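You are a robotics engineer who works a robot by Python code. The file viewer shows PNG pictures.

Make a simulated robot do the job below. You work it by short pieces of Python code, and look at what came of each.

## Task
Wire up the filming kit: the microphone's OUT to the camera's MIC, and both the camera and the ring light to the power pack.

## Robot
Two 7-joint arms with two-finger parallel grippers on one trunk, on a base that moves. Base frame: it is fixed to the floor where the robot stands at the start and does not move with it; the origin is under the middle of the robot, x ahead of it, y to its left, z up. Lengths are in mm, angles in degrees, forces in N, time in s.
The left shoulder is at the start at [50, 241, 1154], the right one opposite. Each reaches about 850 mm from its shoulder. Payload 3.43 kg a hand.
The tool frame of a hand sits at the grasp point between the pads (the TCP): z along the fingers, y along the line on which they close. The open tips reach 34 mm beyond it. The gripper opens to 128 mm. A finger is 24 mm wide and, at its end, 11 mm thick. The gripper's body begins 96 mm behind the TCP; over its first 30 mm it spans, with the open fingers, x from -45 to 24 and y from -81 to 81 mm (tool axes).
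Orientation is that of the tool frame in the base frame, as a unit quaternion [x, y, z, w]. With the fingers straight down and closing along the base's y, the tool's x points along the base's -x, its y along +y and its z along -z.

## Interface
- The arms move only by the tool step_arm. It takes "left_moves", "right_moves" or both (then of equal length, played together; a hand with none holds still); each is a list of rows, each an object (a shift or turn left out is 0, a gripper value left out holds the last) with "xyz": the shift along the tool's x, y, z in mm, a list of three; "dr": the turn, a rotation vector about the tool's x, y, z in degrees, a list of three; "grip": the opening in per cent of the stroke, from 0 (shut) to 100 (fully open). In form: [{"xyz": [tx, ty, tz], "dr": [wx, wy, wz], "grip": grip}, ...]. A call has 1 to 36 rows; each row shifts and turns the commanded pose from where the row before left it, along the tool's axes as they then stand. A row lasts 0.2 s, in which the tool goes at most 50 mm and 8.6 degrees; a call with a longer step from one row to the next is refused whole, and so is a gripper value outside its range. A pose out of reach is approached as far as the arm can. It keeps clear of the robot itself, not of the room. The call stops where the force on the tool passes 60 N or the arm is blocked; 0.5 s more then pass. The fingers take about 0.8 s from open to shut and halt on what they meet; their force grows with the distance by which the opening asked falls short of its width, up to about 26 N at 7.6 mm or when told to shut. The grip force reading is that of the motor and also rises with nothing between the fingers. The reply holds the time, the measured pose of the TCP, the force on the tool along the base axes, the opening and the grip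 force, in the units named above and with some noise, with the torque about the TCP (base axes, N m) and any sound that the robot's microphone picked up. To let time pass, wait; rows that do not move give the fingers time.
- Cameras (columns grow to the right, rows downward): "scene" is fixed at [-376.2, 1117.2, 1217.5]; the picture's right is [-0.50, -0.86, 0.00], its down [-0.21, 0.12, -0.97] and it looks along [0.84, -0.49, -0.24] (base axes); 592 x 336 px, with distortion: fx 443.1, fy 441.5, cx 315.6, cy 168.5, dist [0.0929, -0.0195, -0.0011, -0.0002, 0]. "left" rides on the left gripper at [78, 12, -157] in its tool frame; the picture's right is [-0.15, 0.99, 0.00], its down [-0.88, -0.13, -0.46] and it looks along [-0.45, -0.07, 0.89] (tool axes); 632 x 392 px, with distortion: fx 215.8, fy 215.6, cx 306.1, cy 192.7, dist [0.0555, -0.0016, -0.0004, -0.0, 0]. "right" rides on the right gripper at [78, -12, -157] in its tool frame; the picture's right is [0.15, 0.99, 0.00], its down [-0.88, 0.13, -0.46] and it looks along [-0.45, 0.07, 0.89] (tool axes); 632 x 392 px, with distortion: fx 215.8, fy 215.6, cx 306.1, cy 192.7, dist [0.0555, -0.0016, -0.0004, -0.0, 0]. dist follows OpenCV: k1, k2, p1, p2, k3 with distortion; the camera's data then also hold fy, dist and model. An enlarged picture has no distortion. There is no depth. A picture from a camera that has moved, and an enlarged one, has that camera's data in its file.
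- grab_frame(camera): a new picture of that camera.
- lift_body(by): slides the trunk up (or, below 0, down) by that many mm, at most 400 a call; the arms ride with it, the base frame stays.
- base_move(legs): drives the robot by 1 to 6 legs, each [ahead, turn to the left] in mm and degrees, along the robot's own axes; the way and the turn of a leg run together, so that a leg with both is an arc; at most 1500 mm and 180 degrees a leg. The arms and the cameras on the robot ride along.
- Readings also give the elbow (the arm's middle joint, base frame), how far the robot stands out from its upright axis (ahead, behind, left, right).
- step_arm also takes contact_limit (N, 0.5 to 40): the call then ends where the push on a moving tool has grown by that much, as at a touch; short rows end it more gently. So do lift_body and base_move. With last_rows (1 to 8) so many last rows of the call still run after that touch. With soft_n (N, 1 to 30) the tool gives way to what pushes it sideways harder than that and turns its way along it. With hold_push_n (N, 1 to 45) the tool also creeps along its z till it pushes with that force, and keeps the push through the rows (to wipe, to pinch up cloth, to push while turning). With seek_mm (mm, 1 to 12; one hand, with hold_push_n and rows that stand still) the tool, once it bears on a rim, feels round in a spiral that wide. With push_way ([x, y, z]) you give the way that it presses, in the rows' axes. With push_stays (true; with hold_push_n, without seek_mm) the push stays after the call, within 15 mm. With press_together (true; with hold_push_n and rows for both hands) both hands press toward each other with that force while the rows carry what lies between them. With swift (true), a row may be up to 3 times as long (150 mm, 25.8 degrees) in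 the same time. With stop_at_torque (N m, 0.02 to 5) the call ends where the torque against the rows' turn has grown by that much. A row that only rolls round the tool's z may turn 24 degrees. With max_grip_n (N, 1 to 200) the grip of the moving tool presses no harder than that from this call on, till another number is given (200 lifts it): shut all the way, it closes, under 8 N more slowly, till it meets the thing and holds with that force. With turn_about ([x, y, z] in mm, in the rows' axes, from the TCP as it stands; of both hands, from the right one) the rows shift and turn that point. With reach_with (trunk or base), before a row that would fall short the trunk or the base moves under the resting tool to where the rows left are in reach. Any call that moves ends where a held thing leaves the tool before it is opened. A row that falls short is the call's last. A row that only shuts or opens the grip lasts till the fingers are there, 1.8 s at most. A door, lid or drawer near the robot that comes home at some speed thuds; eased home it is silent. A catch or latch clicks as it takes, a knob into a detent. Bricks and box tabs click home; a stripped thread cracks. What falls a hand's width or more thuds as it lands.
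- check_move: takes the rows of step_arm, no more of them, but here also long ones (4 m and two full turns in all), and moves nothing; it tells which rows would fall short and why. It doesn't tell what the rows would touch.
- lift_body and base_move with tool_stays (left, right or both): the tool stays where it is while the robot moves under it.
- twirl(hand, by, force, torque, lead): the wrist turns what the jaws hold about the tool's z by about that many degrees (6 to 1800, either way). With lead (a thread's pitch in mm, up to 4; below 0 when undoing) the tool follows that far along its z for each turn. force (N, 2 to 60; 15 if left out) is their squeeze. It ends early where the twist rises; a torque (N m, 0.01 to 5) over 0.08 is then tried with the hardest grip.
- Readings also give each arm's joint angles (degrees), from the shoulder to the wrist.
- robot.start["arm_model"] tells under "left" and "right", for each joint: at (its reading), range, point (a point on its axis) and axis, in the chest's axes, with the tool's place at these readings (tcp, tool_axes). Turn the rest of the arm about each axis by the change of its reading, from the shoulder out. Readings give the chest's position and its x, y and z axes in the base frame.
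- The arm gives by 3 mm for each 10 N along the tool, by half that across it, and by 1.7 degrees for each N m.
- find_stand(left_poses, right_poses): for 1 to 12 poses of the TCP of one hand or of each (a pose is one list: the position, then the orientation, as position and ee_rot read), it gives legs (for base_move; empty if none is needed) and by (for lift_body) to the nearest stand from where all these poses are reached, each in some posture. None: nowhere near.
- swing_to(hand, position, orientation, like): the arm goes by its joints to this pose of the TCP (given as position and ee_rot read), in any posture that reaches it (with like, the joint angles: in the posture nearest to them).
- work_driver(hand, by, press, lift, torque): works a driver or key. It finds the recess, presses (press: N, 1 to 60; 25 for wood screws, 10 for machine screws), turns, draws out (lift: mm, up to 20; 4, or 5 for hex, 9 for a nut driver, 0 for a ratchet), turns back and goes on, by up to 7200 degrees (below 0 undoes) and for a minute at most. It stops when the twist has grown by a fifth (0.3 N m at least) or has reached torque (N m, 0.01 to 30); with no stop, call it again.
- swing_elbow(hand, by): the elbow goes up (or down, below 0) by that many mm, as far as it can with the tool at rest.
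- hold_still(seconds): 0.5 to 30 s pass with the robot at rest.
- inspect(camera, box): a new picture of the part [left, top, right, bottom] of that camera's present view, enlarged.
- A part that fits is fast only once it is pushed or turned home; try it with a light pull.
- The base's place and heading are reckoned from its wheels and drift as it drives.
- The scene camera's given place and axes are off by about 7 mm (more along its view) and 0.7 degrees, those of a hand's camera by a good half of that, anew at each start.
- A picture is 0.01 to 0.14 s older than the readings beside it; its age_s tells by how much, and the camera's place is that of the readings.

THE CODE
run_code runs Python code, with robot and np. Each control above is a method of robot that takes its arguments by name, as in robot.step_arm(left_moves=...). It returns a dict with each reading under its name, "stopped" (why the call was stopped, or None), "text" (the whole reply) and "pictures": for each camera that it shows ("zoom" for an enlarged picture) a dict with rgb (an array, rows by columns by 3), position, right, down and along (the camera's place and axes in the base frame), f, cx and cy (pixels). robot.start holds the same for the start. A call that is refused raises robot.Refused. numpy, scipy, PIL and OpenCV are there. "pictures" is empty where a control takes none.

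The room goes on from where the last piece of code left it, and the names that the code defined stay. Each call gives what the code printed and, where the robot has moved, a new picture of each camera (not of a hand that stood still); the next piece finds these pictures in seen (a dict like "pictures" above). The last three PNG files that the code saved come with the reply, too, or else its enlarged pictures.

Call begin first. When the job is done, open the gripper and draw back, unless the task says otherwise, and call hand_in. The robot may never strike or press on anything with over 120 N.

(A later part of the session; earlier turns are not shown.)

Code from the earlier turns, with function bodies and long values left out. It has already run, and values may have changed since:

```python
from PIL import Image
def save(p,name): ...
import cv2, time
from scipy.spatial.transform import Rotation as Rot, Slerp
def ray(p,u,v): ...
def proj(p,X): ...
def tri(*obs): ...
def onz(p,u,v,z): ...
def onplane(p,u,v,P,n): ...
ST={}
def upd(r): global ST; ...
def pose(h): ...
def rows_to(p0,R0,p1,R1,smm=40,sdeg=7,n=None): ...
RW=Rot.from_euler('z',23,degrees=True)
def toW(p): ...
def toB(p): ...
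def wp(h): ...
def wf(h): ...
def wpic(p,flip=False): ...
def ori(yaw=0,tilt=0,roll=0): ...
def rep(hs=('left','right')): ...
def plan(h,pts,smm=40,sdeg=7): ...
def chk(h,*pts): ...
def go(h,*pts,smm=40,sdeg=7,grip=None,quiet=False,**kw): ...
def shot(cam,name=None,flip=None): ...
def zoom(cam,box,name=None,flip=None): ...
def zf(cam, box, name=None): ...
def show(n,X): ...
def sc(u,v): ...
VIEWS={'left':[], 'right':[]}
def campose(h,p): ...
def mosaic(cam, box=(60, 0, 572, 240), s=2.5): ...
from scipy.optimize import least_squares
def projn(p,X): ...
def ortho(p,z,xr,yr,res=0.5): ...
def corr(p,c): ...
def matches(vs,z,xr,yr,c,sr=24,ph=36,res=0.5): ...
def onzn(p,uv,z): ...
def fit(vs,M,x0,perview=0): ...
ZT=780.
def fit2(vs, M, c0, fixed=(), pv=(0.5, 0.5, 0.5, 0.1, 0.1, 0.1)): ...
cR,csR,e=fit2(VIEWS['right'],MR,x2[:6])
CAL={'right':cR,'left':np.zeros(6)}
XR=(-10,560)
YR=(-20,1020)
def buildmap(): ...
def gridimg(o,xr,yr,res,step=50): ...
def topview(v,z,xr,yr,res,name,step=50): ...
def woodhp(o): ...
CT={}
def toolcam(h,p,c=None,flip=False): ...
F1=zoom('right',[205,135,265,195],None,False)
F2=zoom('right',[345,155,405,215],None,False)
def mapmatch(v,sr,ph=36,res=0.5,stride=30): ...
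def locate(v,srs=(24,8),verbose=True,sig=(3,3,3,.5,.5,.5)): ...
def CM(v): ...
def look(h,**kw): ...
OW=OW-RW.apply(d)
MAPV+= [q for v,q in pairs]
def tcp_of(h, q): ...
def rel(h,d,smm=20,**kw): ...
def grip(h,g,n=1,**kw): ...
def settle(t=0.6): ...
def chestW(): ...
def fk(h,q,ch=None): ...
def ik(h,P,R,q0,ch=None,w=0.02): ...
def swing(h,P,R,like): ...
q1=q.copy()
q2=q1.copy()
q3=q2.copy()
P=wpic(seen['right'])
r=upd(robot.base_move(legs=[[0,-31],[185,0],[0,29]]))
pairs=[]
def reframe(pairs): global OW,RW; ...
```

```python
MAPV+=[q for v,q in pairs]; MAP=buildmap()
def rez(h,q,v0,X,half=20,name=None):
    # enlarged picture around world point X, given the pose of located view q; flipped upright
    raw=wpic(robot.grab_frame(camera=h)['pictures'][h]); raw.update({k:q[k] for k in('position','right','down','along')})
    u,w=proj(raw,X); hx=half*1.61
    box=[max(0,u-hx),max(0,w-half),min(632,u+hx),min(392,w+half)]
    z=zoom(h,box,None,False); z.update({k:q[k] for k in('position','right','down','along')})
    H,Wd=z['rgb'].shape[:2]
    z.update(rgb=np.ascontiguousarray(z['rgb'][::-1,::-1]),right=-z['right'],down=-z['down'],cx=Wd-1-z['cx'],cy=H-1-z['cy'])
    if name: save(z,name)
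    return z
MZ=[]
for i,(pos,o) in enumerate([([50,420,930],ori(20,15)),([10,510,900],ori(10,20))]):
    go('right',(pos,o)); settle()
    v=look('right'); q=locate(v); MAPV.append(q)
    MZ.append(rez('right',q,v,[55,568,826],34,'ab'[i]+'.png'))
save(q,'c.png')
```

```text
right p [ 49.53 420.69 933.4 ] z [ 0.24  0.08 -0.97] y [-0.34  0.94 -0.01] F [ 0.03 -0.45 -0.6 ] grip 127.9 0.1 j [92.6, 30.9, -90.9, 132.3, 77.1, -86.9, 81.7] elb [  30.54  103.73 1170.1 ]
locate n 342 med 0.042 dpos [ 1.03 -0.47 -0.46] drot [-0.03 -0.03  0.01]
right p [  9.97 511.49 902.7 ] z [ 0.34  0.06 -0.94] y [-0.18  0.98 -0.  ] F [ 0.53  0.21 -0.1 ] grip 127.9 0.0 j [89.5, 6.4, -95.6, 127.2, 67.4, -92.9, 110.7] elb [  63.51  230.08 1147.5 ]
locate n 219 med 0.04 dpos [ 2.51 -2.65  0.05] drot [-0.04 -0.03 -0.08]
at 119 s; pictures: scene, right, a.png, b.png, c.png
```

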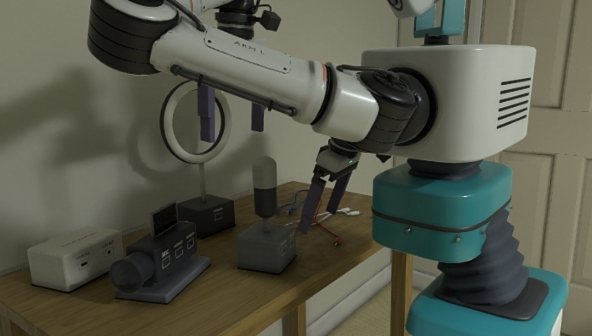

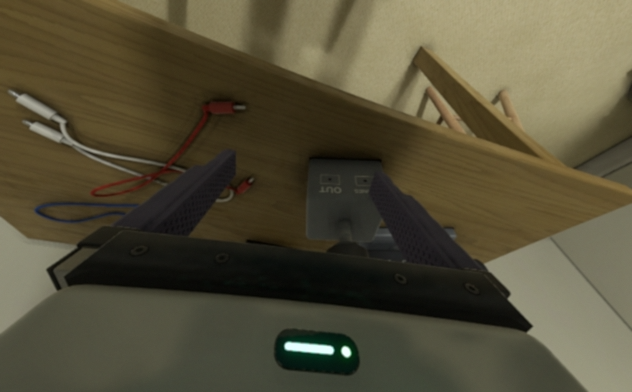

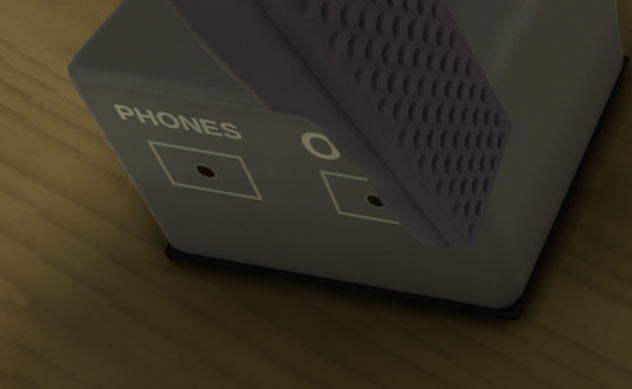

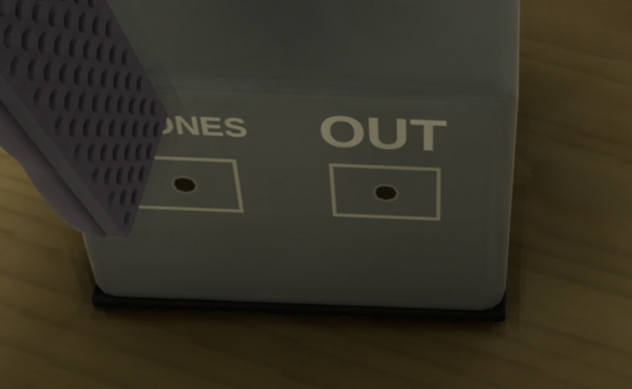

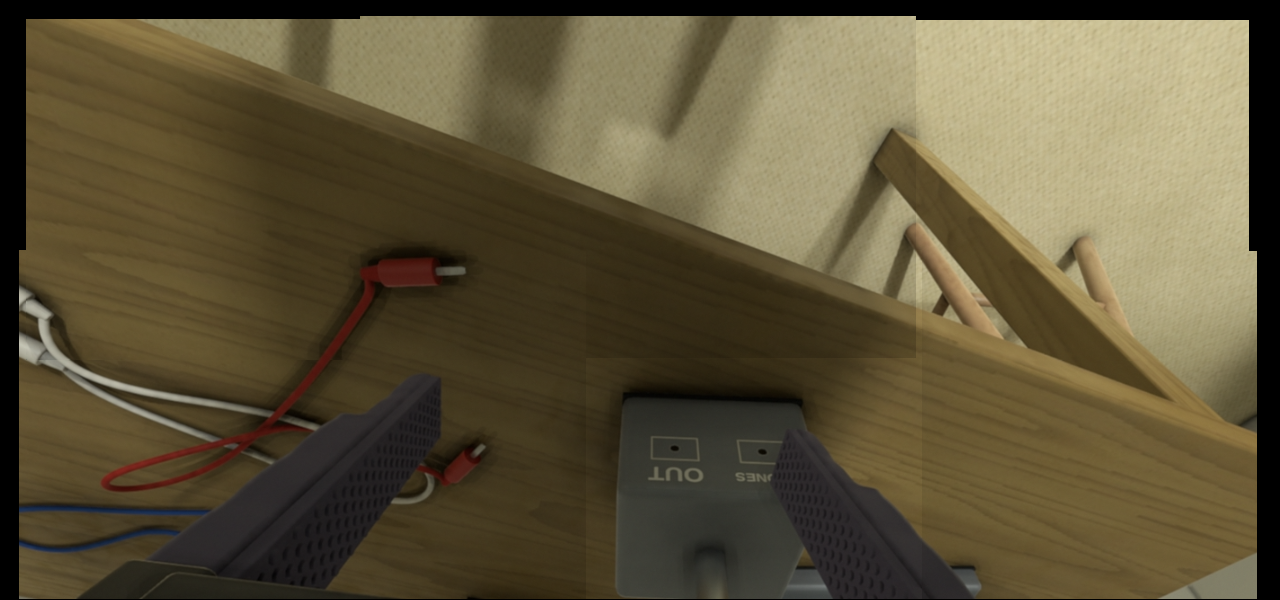

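```python
a,b=MZ
OUT,e=tri((a,376,199),(b,385.5,192.5)); print(OUT,e)
PH,e=tri((a,205.5,171),(b,184.5,184.5)); print(PH,e)
FL=onz(b,92,305,780);FR=onz(b,505,321,780); print(FL,FR,onz(a,165,259,780),onz(a,520,320,780))
def yawof(L,R_): d=L-R_; return np.degrees(np.arctan2(-d[0],d[1]))
print(yawof(PH,OUT),yawof(FL,FR))
print('r2',tri((VIEWS['right'][0],0,0),(a,0,0))[0] if 0 else '')
q1_,q2_=MAPV[-1],pairs[1][1]
print('tip',tri((q1_,465,271),(q2_,803,349)),'shoulder',tri((q1_,437,271),(q2_,789,329)))
go('right',([20,440,900],ori(60,15)),([33,405,860],ori(112,15)),grip=25); settle()
v=look('right'); q=locate(v); print(tcp_of('right',q)[0]); topview(q,786.5,(0,90),(360,470),0.15,'a.png',step=10); save(q,'b.png')
```

```text
[ 61.98 554.18 824.63] [0.2, 0.2]
[ 48.3  595.28 824.69] [0.0, 0.0]
[ 40.75 622.54 780.  ] [ 71.38 527.81 780.  ] [ 39.83 622.47 780.  ] [ 71.51 527.75 780.  ]
18.401363330377624 17.92012296377488
r2 
tip (array([ 26.27, 436.63, 786.8 ]), [0.1, 0.1]) shoulder (array([ 30.67, 424.28, 786.71]), [0.2, 0.2])
right p [ 32.22 404.73 853.9 ] z [-0.1   0.24 -0.97] y [-0.93 -0.37  0.  ] F [ 0.05 -0.89 -0.2 ] grip 31.9 0.1 j [89.6, 40.7, -103.3, 123.5, 90.1, -65.9, -31.0] elb [  -2.22   55.88 1142.2 ]
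locate n 133 med 0.018 dpos [ 0.94 -2.55  1.32] drot [ 0.03  0.04 -0.14]
[ 33.1  402.72 855.77]
at 123 s; pictures: scene, right, a.png, b.png
```

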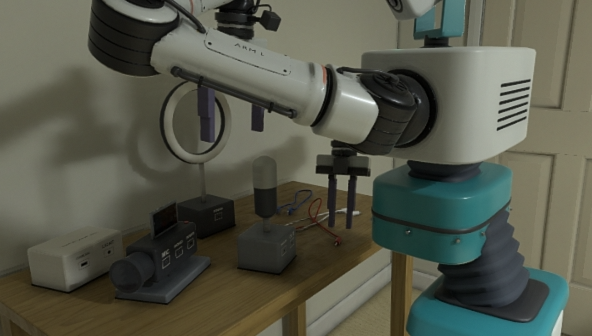

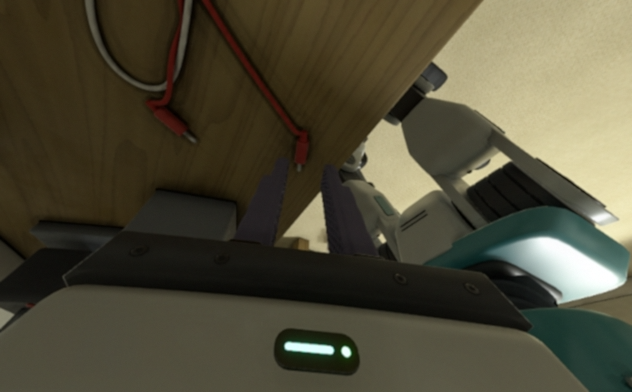

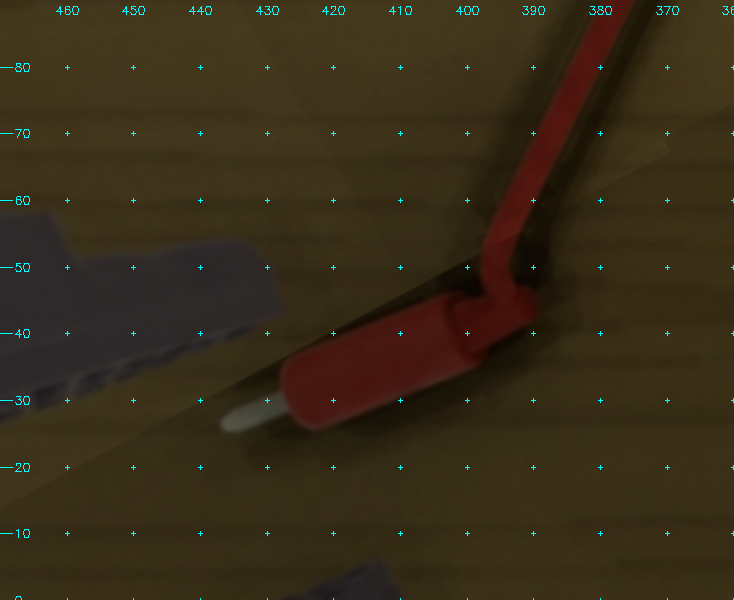

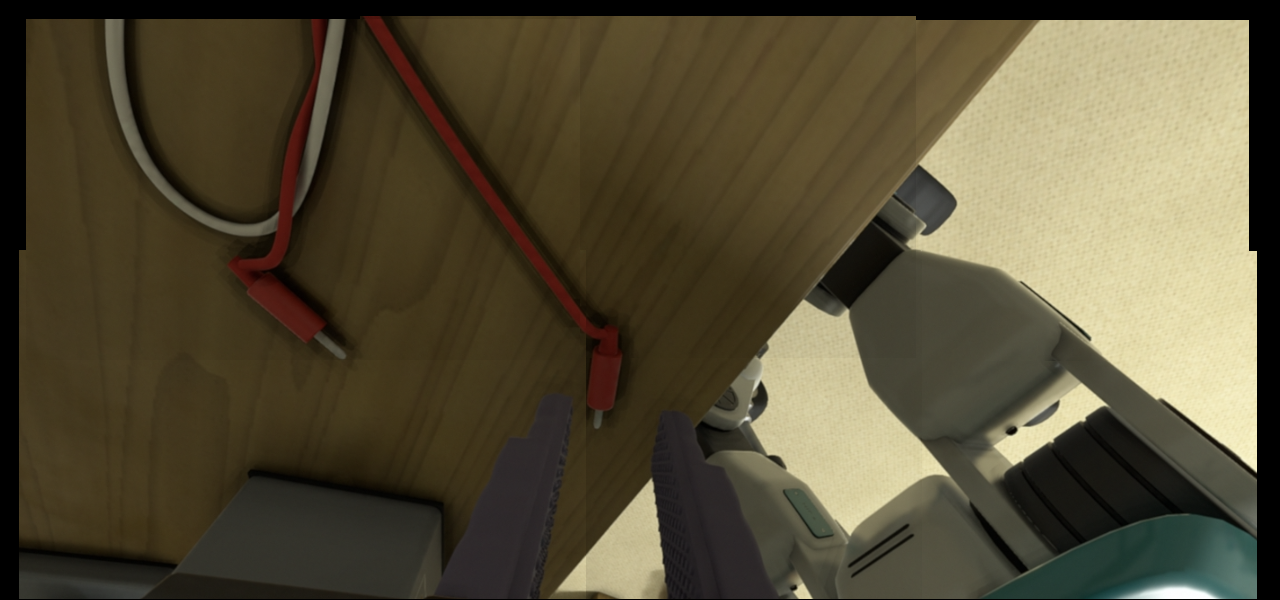

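```python
def dirv(yaw): return np.array([np.cos(np.radians(yaw)),np.sin(np.radians(yaw)),0])
def move_true(h,cur,P,R,smm=10,**kw):
    # step from the true (located) pose cur to (P,R)
    rows=rows_to(cur[0],cur[1],np.array(P,float),R,smm,5)
    r=upd(robot.step_arm(**{h+'_moves':rows},**kw))
    if r['stopped']: print('STOPPED',r['stopped'])
    return r
def where(h,verbose=False,**kw):
    v=look(h,**kw); q=locate(v,verbose=verbose); return tcp_of(h,q),q
def servo(h,P,R,tol=0.6,n=3):
    for i in range(n+1):
        cur,q=where(h); e=np.array(P)-cur[0]; er=np.degrees((R*cur[1].inv()).as_rotvec()); print('err',e,er)
        if (np.linalg.norm(e)<tol and np.linalg.norm(er)<0.6) or i==n: break
        move_true(h,cur,P,R); settle(0.5)
    return cur,q
def grasp_pose(shoulder,yaw,tilt,back=15.5,gap=1.0):
    R=ori(yaw,tilt); E=np.array(shoulder,float)-dirv(yaw)*back; E[2]=ZT+gap+12*abs(np.sin(np.radians(tilt)))
    return E-34*R.as_matrix()[:,2],R
P,R=grasp_pose([30.9,424.4,786],111.2,15); print(P)
cur,q=servo('right',P+[0,0,14],R,tol=1.0,n=2)
move_true('right',cur,P+[0,0,0.5],R,smm=3,contact_limit=5); settle(0.5)
cur,q=where('right'); print(cur[0]-P,wf('right')); rez('right',q,None,[33,415,786],32,'a.png')
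```

```text
[ 39.69 401.74 816.95]
err [  6.57  -0.92 -24.85] [-0.   -0.15 -0.55]
err [ 0.63 -0.06 -2.21] [-0.25  0.2  -0.03]
err [ 0.4  -0.28  0.72] [ 0.06 -0.2  -0.02]
[0.37 0.78 1.47] [ 0.   0.  -0.4]
at 128 s; pictures: scene, right, a.png
```

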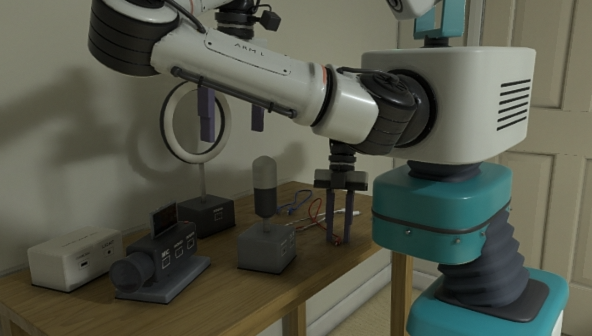

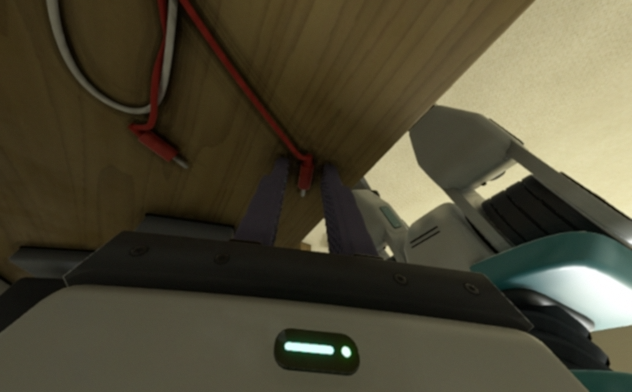

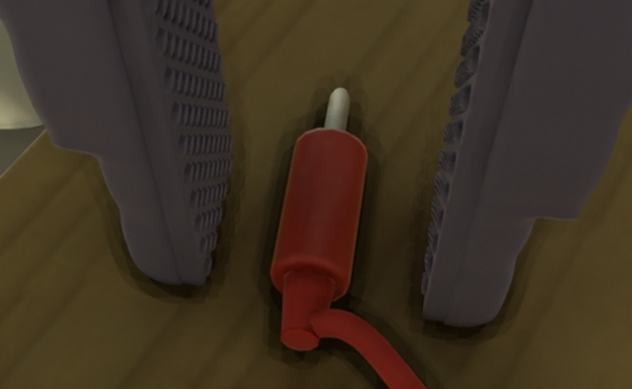

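```python
move_true('right',cur,P-[0,0,0.2],R,smm=2); settle(0.5); print(wf('right'))
grip('right',0,4); print(wf('right'))
cur,q=where('right'); print(cur[0]-P); G1=rez('right',q,None,[33,415,786],32,'a.png'); cur1=cur
rel('right',[0,0,45],smm=10); settle(0.5)
def handzoom(h,name=None,Xt=(-14,0,32),half=32):
    raw=toolcam(h,robot.grab_frame(camera=h)['pictures'][h]); u,w=proj(raw,Xt); hx=half*1.61
    z=toolcam(h,robot.inspect(camera=h,box=[int(u-hx),int(w-half),int(u+hx),int(w+half)])['pictures']['zoom'],flip=True)
    H,Wd=z['rgb'].shape[:2]; z.update(rgb=np.ascontiguousarray(z['rgb'][::-1,::-1]),cx=Wd-1-z['cx'],cy=H-1-z['cy'])
    if name: save(z,name)
    return z
H1=handzoom('right','b.png')
```

```text
[-0.12  0.49  1.8 ]
right grip 10.9 26.3 None
[-0.22 -0.01  2.6 ]
[ 0.64 -0.22  0.46]
right p [ 40.31 402.77 860.7 ] z [-0.09  0.24 -0.97] y [-0.93 -0.36 -0.01] F [ 0.73 -0.32 -0.7 ] grip 10.9 26.1 j [89.4, 41.0, -101.7, 122.9, 90.3, -67.2, -31.1] elb [  -0.47   58.17 1144.  ]
at 132 s; pictures: scene, right, a.png, b.png
```

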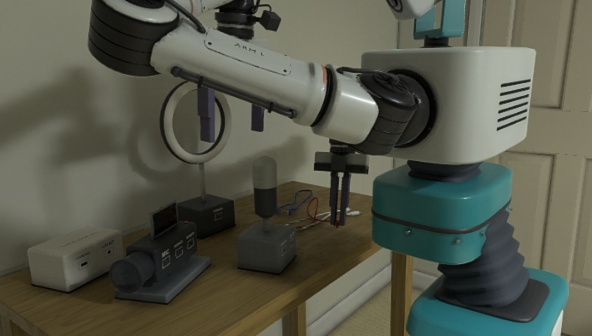

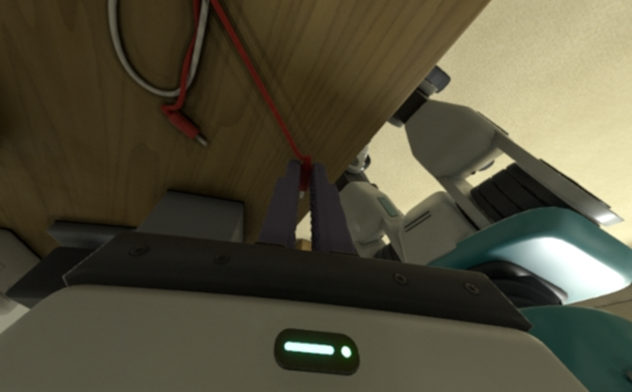

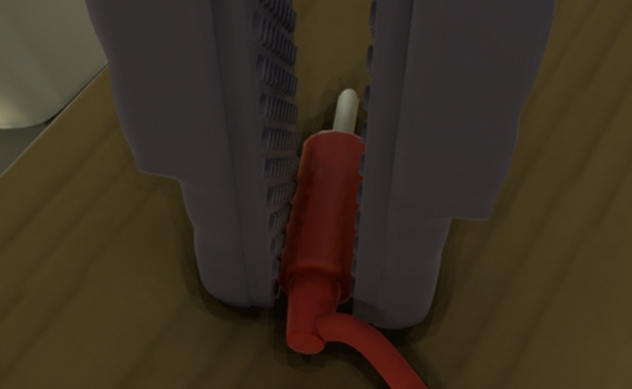

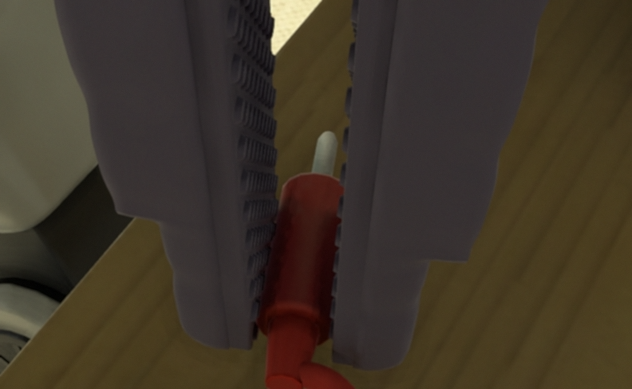

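```python
def totool(cur,X): return cur[1].inv().apply(np.array(X)-cur[0])
TIP=totool(cur1,onz(G1,348,90,786.3)); AX=cur1[1].inv().apply(dirv(111.2)); print(TIP,AX,projn(H1,TIP)[0], totool(cur1,onz(G1,306,343,786.3)))
VL=[]
for pos,o in [([150,700,1110],ori(0,0)),([180,680,1100],ori(50,0))]:
    go('left',(pos,o)); settle()
    v=mosaic('left'); q=locate(v,srs=(40,16,8),sig=(8,8,8,1.5,1.5,1.5)); VL.append((v,q)); MAPV.append(q); MAP=buildmap()
save(VL[0][1],'a.png')
Image.fromarray(np.clip(128+MAP[0]*1500,0,255).astype(np.uint8)).resize((1040,570)).save('b.png')
```

```text
[-29.37  -0.34  39.82] [-0.97 -0.    0.25] [326.8 132.5] [19.21 -0.89 27.14]
left p [ 150.46  703.41 1107.  ] z [-0. -0. -1.] y [ 0.  1. -0.] F [ 0.09 -0.04  0.3 ] grip 127.8 0.1 j [116.2, 43.9, -90.3, 96.1, -68.7, 105.4, -124.5] elb [ -27.87  928.95 1259.3 ]
locate n 299 med 0.032 dpos [ 3.13 -4.6  -4.01] drot [-0.09  0.59 -0.1 ]
left p [ 180.1   678.15 1101.5 ] z [-0. -0. -1.] y [-0.77  0.64  0.  ] F [-1.18  0.29  0.5 ] grip 127.8 0.1 j [117.9, 37.3, -95.8, 88.6, -67.8, 101.5, -77.1] elb [ -11.91  899.99 1269.7 ]
locate n 543 med 0.031 dpos [ 1.49 -2.02 -6.59] drot [-0.05  0.5  -0.17]
at 137 s; pictures: scene, left, a.png, b.png
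```

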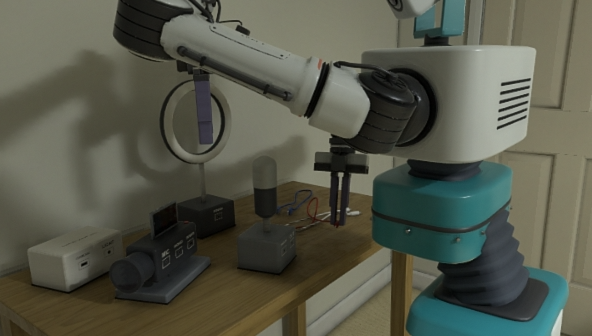

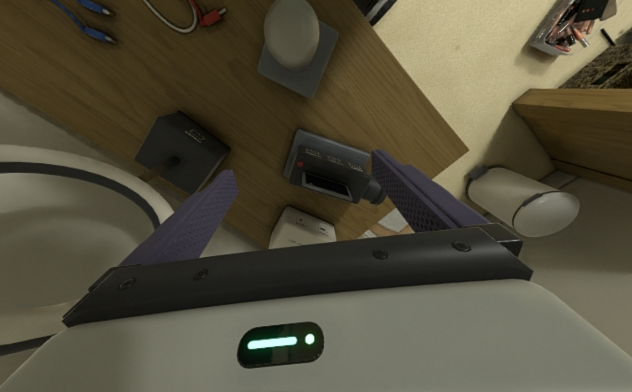

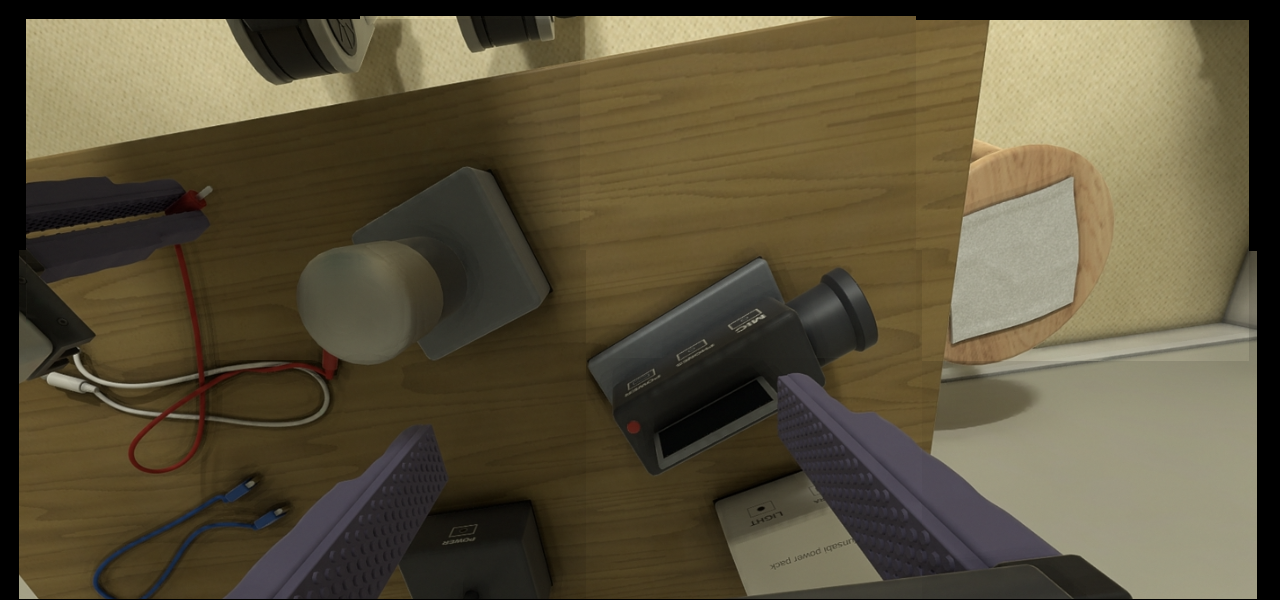

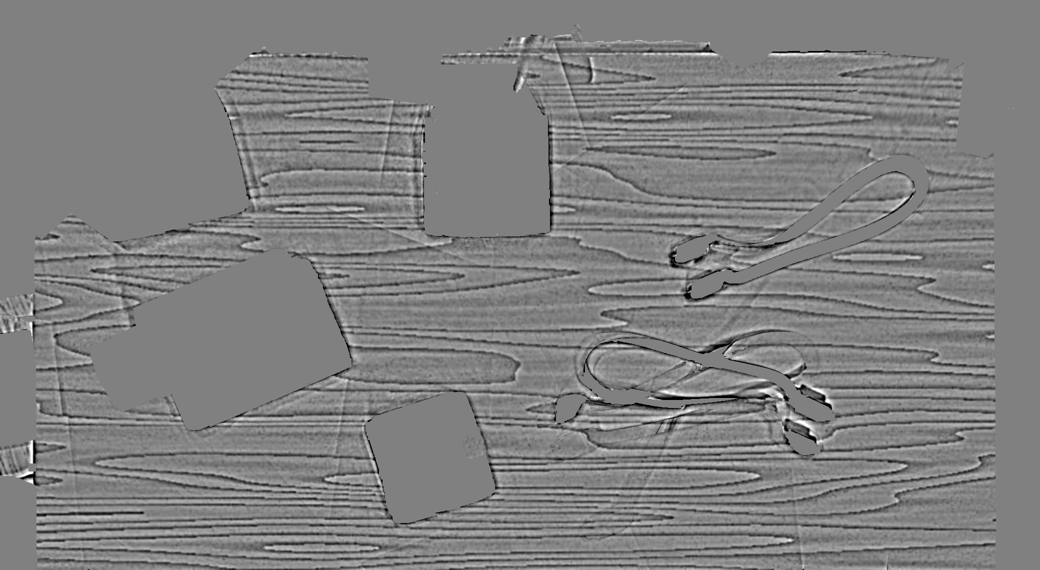

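```python
def buildmap():
    acc=0;wt=0
    for v in MAPV:
        if '_hp' not in v or v.get('_id')!=id(v):
            v['_hp']=woodhp(ortho(v,ZT,XR,YR)); v['_id']=id(v)
        hp,m=v['_hp']; acc=acc+hp; wt=wt+m.astype(np.float32)
    xs=np.arange(XR[1],XR[0],-0.5)[:,None]; ys=np.arange(YR[1],YR[0],-0.5)[None,:]
    ok=(wt>0)&(xs>6)&(xs<500)&(ys>32)&(ys<978)
    return (ok*acc/np.maximum(wt,1)).astype(np.float32),ok.astype(np.uint8)
MAP=buildmap()
def cvec(v,q): return np.r_[CM(v).T@(q['position']-v['position']),np.degrees(Rot.from_matrix(CM(v).T@CM(q)).as_rotvec())]
CAL['left']=np.mean([cvec(*x) for x in VL],0)
CZ=[]
for i,(pos,o) in enumerate([([110,850,990],ori(5,20)),([90,770,920],ori(25,20)),([240,830,1000],ori(15,5))]):
    go('left',([pos[0],pos[1],max(pos[2],wp('left')[0][2])],o),(pos,o)); settle()
    v=mosaic('left'); q=locate(corr(v,CAL['left'])); VL.append((v,q)); MAPV.append(q); MAP=buildmap()
    CZ.append(rez('left',q,v,[175,758,848] if i<2 else [335,838,826],45 if i<2 else 34,'abc'[i]+'.png'))
    if i==0: PZ0=rez('left',q,v,[335,838,826],32,None)
    if i==1: go('left',([90,790,1000],ori(20,15)))
print(np.array([cvec(*x) for x in VL]))
```

```text
left p [105.88 847.85 988.7 ] z [ 0.34  0.03 -0.94] y [-0.09  1.    0.  ] F [-0.14  0.17  0.  ] grip 127.8 0.2 j [107.8, 85.4, -96.1, 129.6, -96.7, 85.2, -130.4] elb [-196.53 1035.94 1163.5 ]
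locate n 364 med 0.024 dpos [ 1.98 -3.06  1.66] drot [-0.03  0.05 -0.06]
left p [ 94.06 772.49 918.9 ] z [ 0.31  0.14 -0.94] y [-0.43  0.9  -0.  ] F [0.29 0.42 0.3 ] grip 127.8 0.0 j [103.0, 67.8, -106.4, 136.7, -109.9, 85.1, -84.2] elb [-104.93 1008.22 1174.5 ]
locate n 219 med 0.014 dpos [ 1.15 -2.34  1.96] drot [ 0.01  0.02 -0.06]
left p [  88.43  786.99 1002.5 ] z [ 0.24  0.09 -0.97] y [-0.34  0.94  0.  ] F [ 0.91  0.59 -0.4 ] grip 127.8 0.0 j [115.1, 71.2, -99.7, 131.2, -89.3, 93.0, -100.5] elb [-130.21 1018.54 1196.7 ]
left p [ 242.13  829.56 1002.  ] z [ 0.09  0.03 -1.  ] y [-0.25  0.97  0.  ] F [ 0.63 -0.05 -0.4 ] grip 127.8 0.0 j [107.2, 52.5, -100.1, 83.8, -83.8, 91.2, -134.4] elb [ -42.13  959.35 1207.6 ]
locate n 215 med 0.031 dpos [ 0.38 -2.78  1.14] drot [ 0.02  0.08 -0.09]
[[-4.1   1.5   5.29 -0.09  0.59 -0.1 ]
 [-2.52 -3.19  5.76 -0.05  0.5  -0.17]
 [-6.18  1.94  5.85 -0.1   0.59 -0.2 ]
 [-5.79  0.96  4.41 -0.06  0.56 -0.19]
 [-6.09 -0.14  4.57 -0.05  0.62 -0.22]]
at 145 s; pictures: scene, left, a.png, b.png, c.png
```

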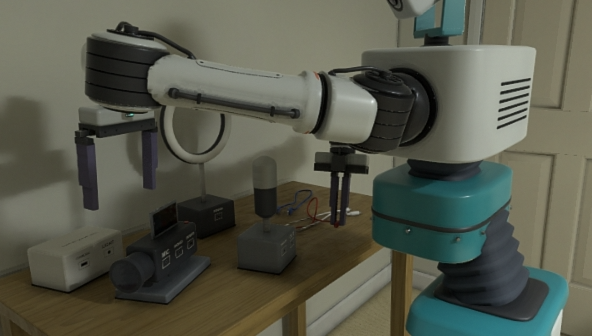

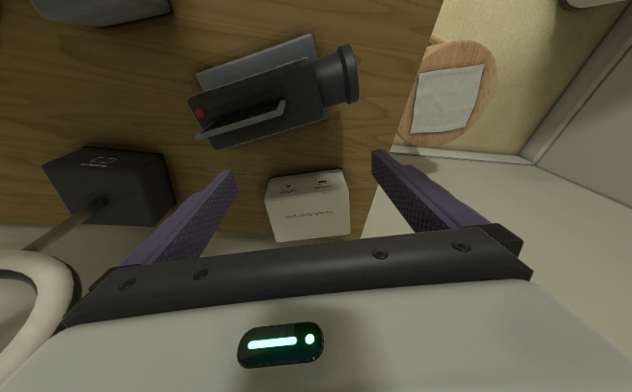

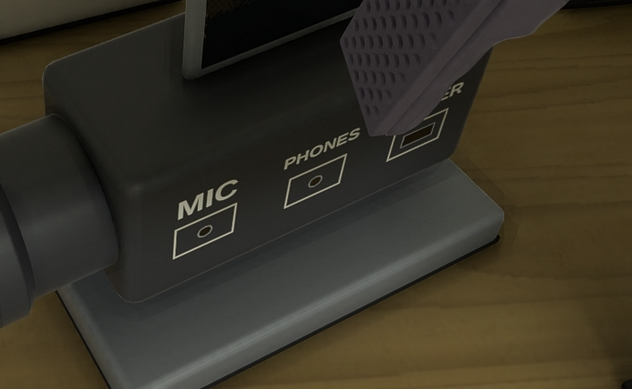

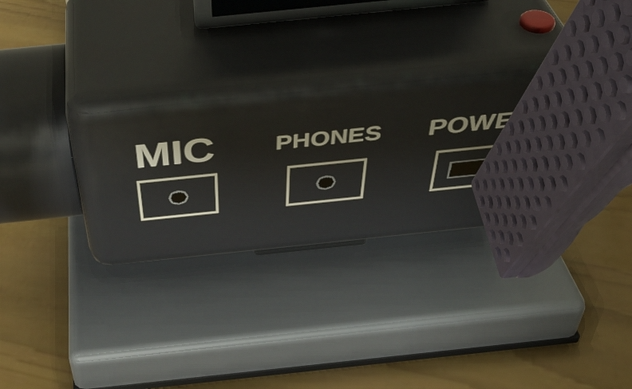

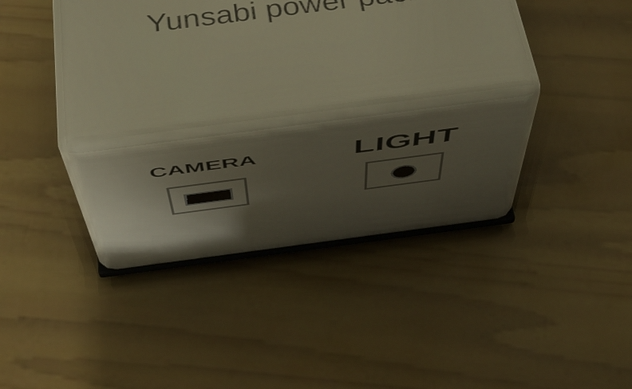

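```python
a,b,c=CZ
CMIC,e=tri((a,205,231),(b,178.5,197.5)); print('MIC',CMIC,e)
CPH,e=tri((a,315.3,181),(b,326,183)); print('PH',CPH,e, yawof(CMIC,CPH))
nC=dirv(yawof(CMIC,CPH)); CPOW=onplane(a,417.5,135,CMIC,nC); print('POW',CPOW)
pFL=onz(c,99,277,780);pFR=onz(c,516,222,780); print(pFL,pFR,yawof(pFL,pFR))
cp=[(v['tcp'][1].inv().apply(v['position']-v['tcp'][0]),v['tcp'][1].inv().as_matrix()@CM(v)) for v,q in VL]
print(np.mean([c_[0] for c_ in cp],0)); Cm=Rot.from_matrix([c_[1] for c_ in cp]).mean()
CT['left']=(np.array([78,12,-157.]),Cm.as_matrix())
FF=[zoom('left',[200,155,260,215],None,False),zoom('left',[345,135,405,195],None,False)]
for F,s,n in((FF[0],-1,'a.png'),(FF[1],1,'b.png')):
    im=F['rgb'].copy()
    uv=projn(toolcam('left',F),[[12,s*63.9,34],[-12,s*63.9,34]])[0]; print(uv)
    for u in uv: cv2.circle(im,tuple(int(round(a_)) for a_ in u),2,(0,255,0),-1)
    Image.fromarray(im).save(n)
save(PZ0,'c.png')
```

```text
MIC [165.9  797.5  845.19] [0.0, 0.0]
PH [183.46 756.54 844.91] [0.0, 0.0] 23.197297863737674
POW [201.08 715.41 844.54]
[321.66 908.71 780.  ] [356.62 773.22 780.  ] 14.468065263129326
[  77.86   12.14 -158.15]
[[353.   113.64]
 [399.01 262.09]]
[[330.24 117.58]
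 [328.9  278.52]]
at 145 s; pictures: a.png, b.png, c.png
```

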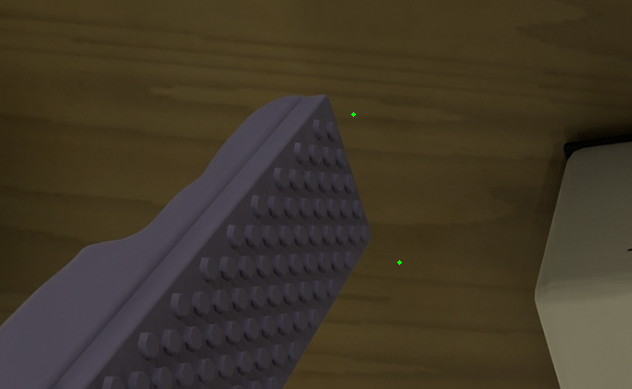

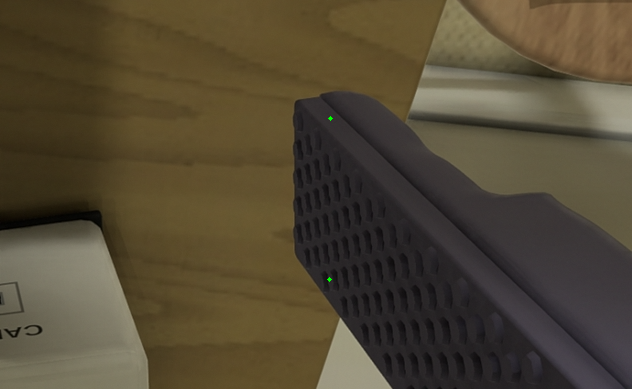

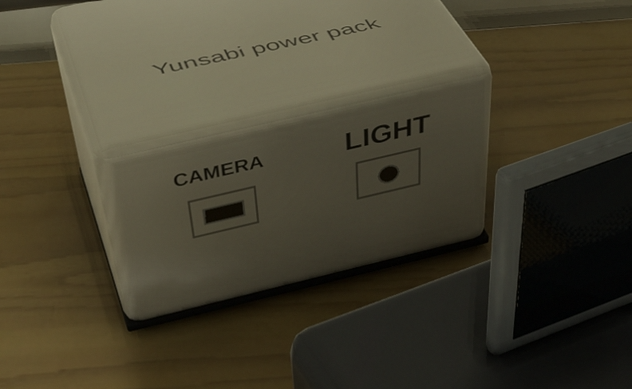

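```python
def fitfing(h,Fs,obs,rot,c0):
    def f(c):
        cc=np.r_[c,rot]; return np.concatenate([(projn(toolcam(h,F,cc),[[11.6,s*63.9,34],[-11.6,s*63.9,34]])[0]-o).ravel() for F,s,o in zip(Fs,(-1,1),obs)])
    s=least_squares(f,c0); print(h,s.x,s.fun); return np.r_[s.x,rot]
fitfing('right',[F1,F2],[[(321,103),(320,259)],[(319,107),(275,247)]],cR[3:],cR[:3]); print(cR)
CAL['left']=fitfing('left',FF,[[(327,96),(371,238)],[(295,101),(295,255)]],np.array([-0.07,0.57,-0.18]),np.zeros(3))
for v,q in VL: print(tcp_of('left',q)[0]-v['tcp'][0])
PCAM,e=tri((CZ[2],209.3,197),(PZ0,224,212.5)); print(PCAM,e)
PLI,e=tri((CZ[2],403.7,171.5),(PZ0,388.5,174)); print(PLI,e,yawof(PCAM,PLI))
def plug_pose(sock,yaw,tilt,tip,stand):
    R=ori(yaw,tilt); return np.array(sock)-dirv(yaw)*stand-R.apply(tip),R
P,R=plug_pose(OUT,18.1,15,TIP,25); print(P)
go('right',([15,450,875],ori(65,15)),(P+[0,-30,10],R),(P,R),smm=15,sdeg=5); settle()
cur,q=where('right',True); print(cur[0]-P); handzoom('right','a.png',Xt=(-25,0,36))
```

```text
right [1.22 0.4  3.75] [-0.07  0.13  0.27 -0.62  0.69 -0.7  -0.93  1.24]
[ 0.88 -0.28  3.83 -0.28  0.01 -0.28]
left [0.99 2.22 3.95] [-0.53 -0.78  0.85  0.75 -0.33 -0.67  0.07  0.77]
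[-0.63 -5.71 -2.4 ]
[-0.6  -5.17 -1.95]
[ 1.41 -7.   -1.38]
[ 0.4  -6.03  0.63]
[-1.49 -6.94 -0.01]
[330.84 869.54 824.57] [0.0, 0.0]
[345.8  812.19 824.51] [0.0, 0.0] 14.620447845079307
[  1.35 534.71 855.5 ]
right p [  1.05 534.8  854.8 ] z [ 0.24  0.08 -0.97] y [-0.31  0.95  0.  ] F [0.16 0.37 0.6 ] grip 10.8 25.7 j [81.8, 4.5, -98.4, 121.0, 63.7, -88.9, 99.6] elb [  60.56  240.71 1104.1 ]
locate n 87 med 0.019 dpos [ 1.23 -2.36  0.5 ] drot [ 0.01 -0.02 -0.07]
[ 0.63 -2.07  0.  ]
at 151 s; pictures: scene, right, a.png
```

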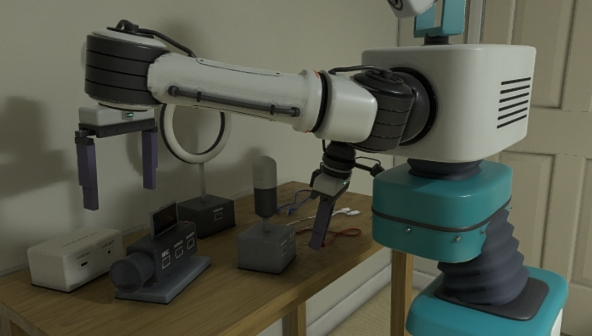

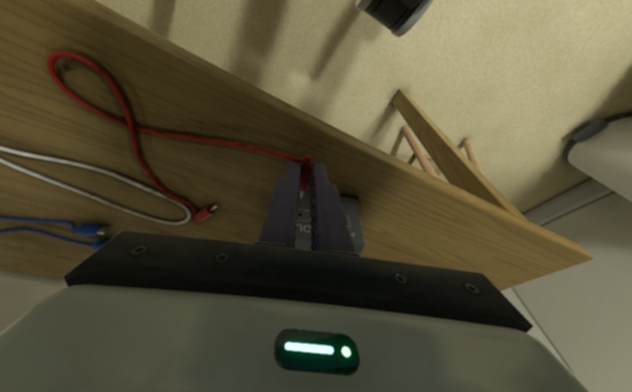

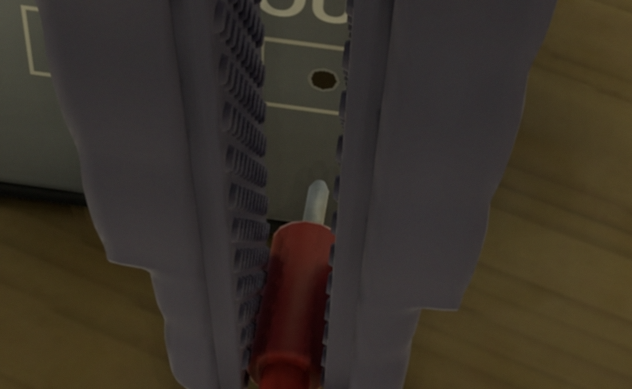

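```python
chk('left',([70,780,1000],ori(-10,20)),([50,740,900],ori(-45,30)))
go('left',([70,780,1000],ori(-10,20)),([50,740,900],ori(-45,30))); settle()
curL,qL=where('left',True); SL=rez('left',qL,None,OUT-dirv(18)*25,30,'a.png')
cur,q=where('right',True); SR=rez('right',q,None,OUT-dirv(18)*25,32,'b.png')
tipW=cur[0]+cur[1].apply(TIP); print(tipW,projn(SL,tipW)[0],projn(SR,tipW)[0],'OUT',projn(SL,OUT)[0],projn(SR,OUT)[0])
```

```text
left every row is in reach
left p [ 50.25 739.18 901.8 ] z [ 0.35 -0.35 -0.87] y [ 0.7   0.71 -0.  ] F [0.54 0.75 0.2 ] grip 127.8 0.0 j [93.8, 93.0, -106.1, 142.8, -103.6, 52.9, -172.6] elb [-235.02 1041.6  1146.4 ]
locate n 198 med 0.023 dpos [ 1.63 -5.72  0.06] drot [ 0.1   0.11 -0.04]
locate n 87 med 0.02 dpos [ 1.25 -2.35  0.42] drot [ 0.   -0.01 -0.07]
[ 38.78 544.24 824.51] [320.78 187.34] [329.96 199.24] OUT [206.78 179.21] [335.69  97.75]
at 154 s; pictures: scene, left, a.png, b.png
```

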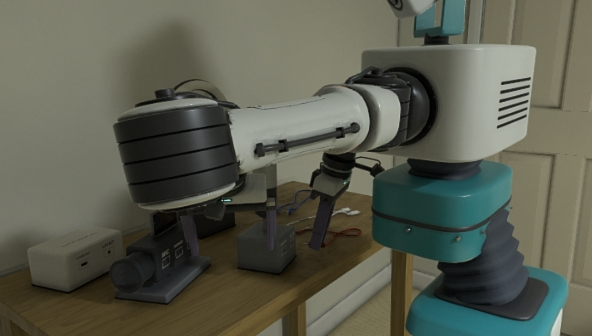

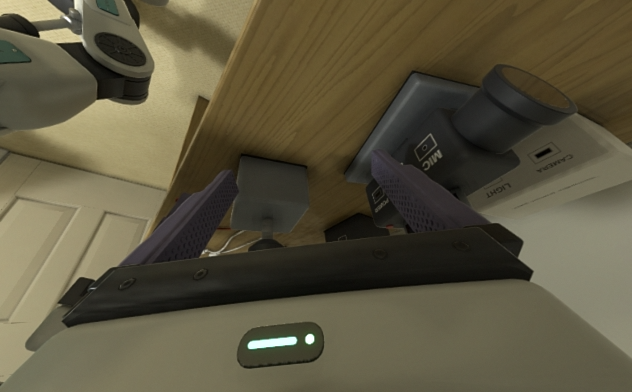

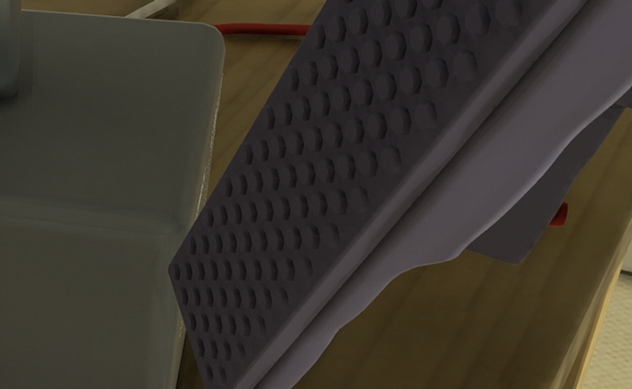

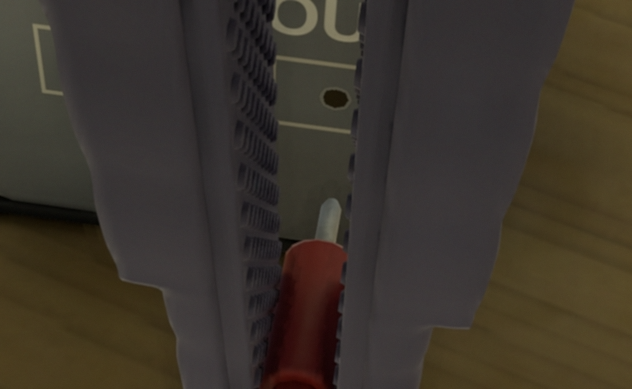

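```python
grip('left',2,1)
P,R=plug_pose(OUT,18.1,15,TIP,4)
cur,q=servo('right',P,R,tol=0.4,n=3)
curL,qL=where('left',True); SL=rez('left',qL,None,OUT-dirv(18)*15,20,'a.png')
SR=rez('right',q,None,OUT-dirv(18)*10,24,'b.png')
tipW=cur[0]+cur[1].apply(TIP); print(tipW,projn(SL,tipW)[0],projn(SR,tipW)[0],'OUT',projn(SL,OUT)[0],projn(SR,OUT)[0])
```

```text
left grip 3.3 0.1 None
err [19.28  8.59 -0.07] [ 0.14 -0.23  0.06]
err [-0.32 -0.35 -1.13] [-0.18  0.21  0.04]
err [-0.29 -0.31  0.53] [-0.17  0.19  0.05]
err [-1.18  0.27  0.46] [ 0.13 -0.2   0.06]
locate n 141 med 0.019 dpos [ 1.94 -4.32 -1.82] drot [0.05 0.01 0.08]
[ 59.26 552.56 824.02] [237.6  186.13] [326.5  160.74] OUT [217.2  182.67] [324.54 139.35]
at 159 s; pictures: scene, right, left, a.png, b.png
```

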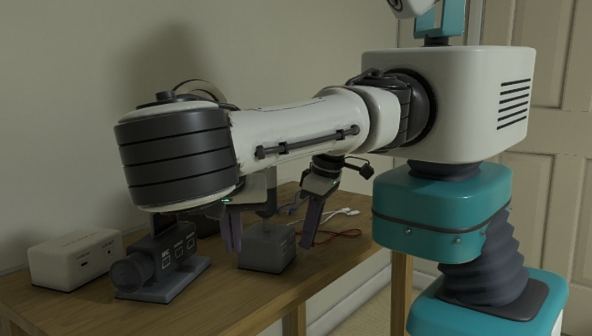

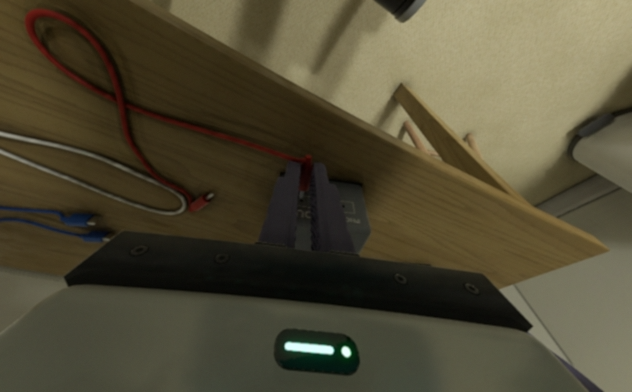

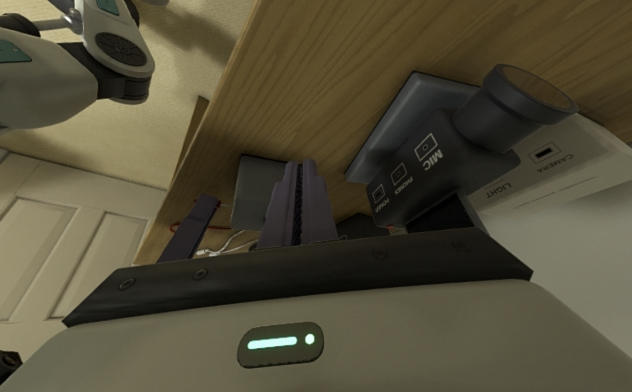

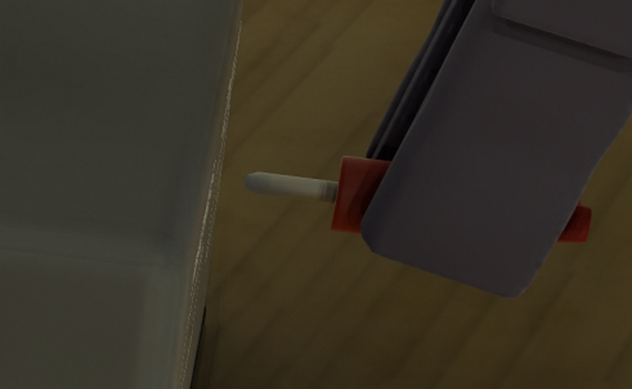

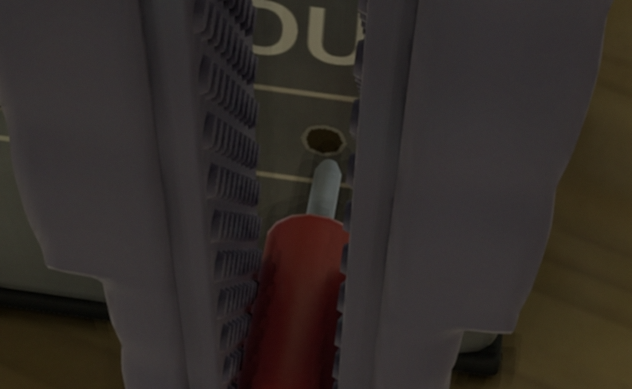

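```python
tc,e=tri((SL,256,182),(SR,328.5,171)); print(tc,e)
ax=dirv(18.1); lat=dirv(108.1)
def loc(X,S,yaw): d=np.array(X)-S; return np.array([d@dirv(yaw),d@dirv(yaw+90),d[2]])
print('tip centre rel socket',loc(tc,OUT,18.1))
for uv in [(245,180),(336,193),(589,225)]: print(loc(onplane(SL,*uv,tc,lat),OUT,18.1))
print(totool(cur,tc+ax*1.75),TIP)
```

```text
[ 56.95 551.27 824.88] [0.1, 0.1]
tip centre rel socket [-5.68 -1.2   0.25]
[-4.05 -1.2   0.34]
[-17.6   -1.2   -0.22]
[-53.4   -1.2   -0.98]
[-28.77  -0.85  38.78] [-29.37  -0.34  39.82]
at 159 s; pictures: none, as the robot has not moved
```

```python
TIP=totool(cur,tc+ax*1.75)
def nudge(h,d,yaw,n=1,**kw):
    # d = (along, left, up) relative to a heading
    dw=dirv(yaw)*d[0]+dirv(yaw+90)*d[1]+np.array([0,0,d[2]])
    dt=wp(h)[1].inv().apply(dw)/n
    r=upd(robot.step_arm(**{h+'_moves':[{'xyz':[float(x) for x in dt]}]*n+[{'xyz':[0,0,0]}]*3},**kw))
    F=wf(h); print('nudge',r['stopped'],'F',np.round([F@dirv(yaw),F@dirv(yaw+90),F[2]],1),[l for l in r['text'].split('\n') if 'sound' in l or 'click' in l or 'hear' in l])
    return r
def status(h,S,yaw,names=('b.png',)):
    cur,q=where(h); t=cur[0]+cur[1].apply(TIP); print('tip rel',loc(t,S,yaw)); z=rez(h,q,None,S-dirv(yaw)*10,24,names[0]); return cur,q,z
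nudge('right',[2,1.2,-0.2],18.1)
cur,q,SR=status('right',OUT,18.1)
curL,qL=where('left'); SL=rez('left',qL,None,OUT-dirv(18)*15,20,'a.png')
```

```text
nudge None F [0.4 0.5 0.3] []
tip rel [-2.34  0.35  0.22]
at 160 s; pictures: scene, b.png, a.png
```

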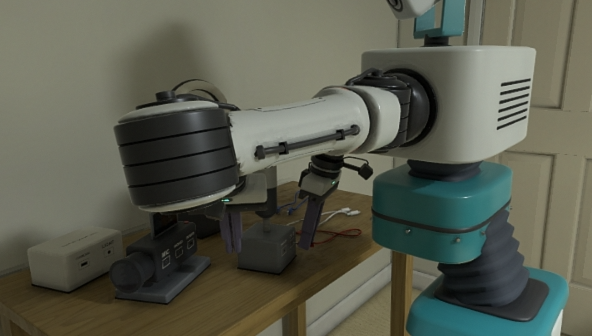

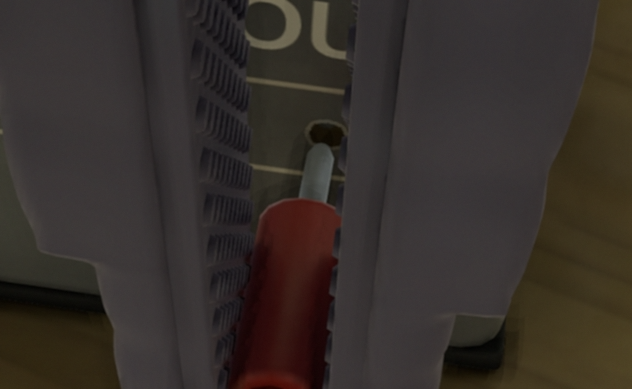

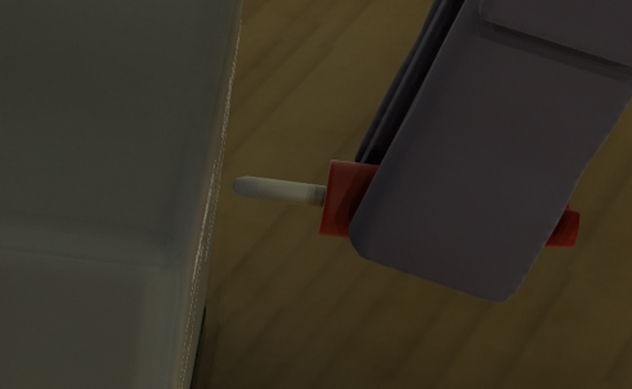

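```python
r=nudge('right',[4,-0.3,-0.1],18.1,n=4,contact_limit=6)
if not r['stopped']: r=nudge('right',[5,0,0],18.1,n=5,contact_limit=6)
print(r['text'])
cur,q,SR=status('right',OUT,18.1)
curL,qL=where('left'); SL=rez('left',qL,None,OUT-dirv(18)*15,20,'a.png')
```

```text
nudge None F [ 0.2  0.8 -0.7] []
nudge None F [-1.6  1.8  0.1] []
time_s: 163.2
left_position: [356.6, 874.8, 902.6]
left_ee_rot: [0.179, 0.949, -0.049, 0.254]
left_contact_force: [0.8, -0.2, -0.6]
left_mean force: [0.09, 0.04, -0.05]
left_torque: [0.02, 0.01, -0.02]
left_grip_width: 3.3
left_grip_force: 0.1
left_joint angles: [94.0, 93.1, -105.8, 143.0, -103.3, 53.3, -172.4]
left_elbow: [-26.4, 1038.7, 1145.0]
right_position: [412.9, 690.1, 854.4]
right_ee_rot: [-0.351, 0.928, 0.046, 0.119]
right_contact_force: [-2.4, 0.3, 0.1]
right_mean force: [-3.25, -0.72, 0.82]
right_torque: [-0.04, 0.09, 0.07]
right_grip_width: 10.8
right_grip_force: 26.2
right_joint angles: [82.9, 4.2, -97.8, 115.0, 65.5, -86.3, 94.2]
right_elbow: [562.1, 422.3, 1109.5]
right joints allow a turn about the tool's z of: [100.0, -270.0]
trunk travel left (down, up): [-323.0, 78.0]
robot x, y, heading: [141.3, 509.9, 22.9]
stands out: [420.0, 280.0, 615.0, 306.0]
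chest position: [139.8, 510.4, 1149.8]
chest axes: [[0.9215, 0.3884, 0.0003], [-0.3884, 0.9215, 0.0], [-0.0003, -0.0001, 1.0]]
tip rel [ 4.6  -0.01  0.15]
at 163 s; pictures: scene, right, b.png, a.png
```

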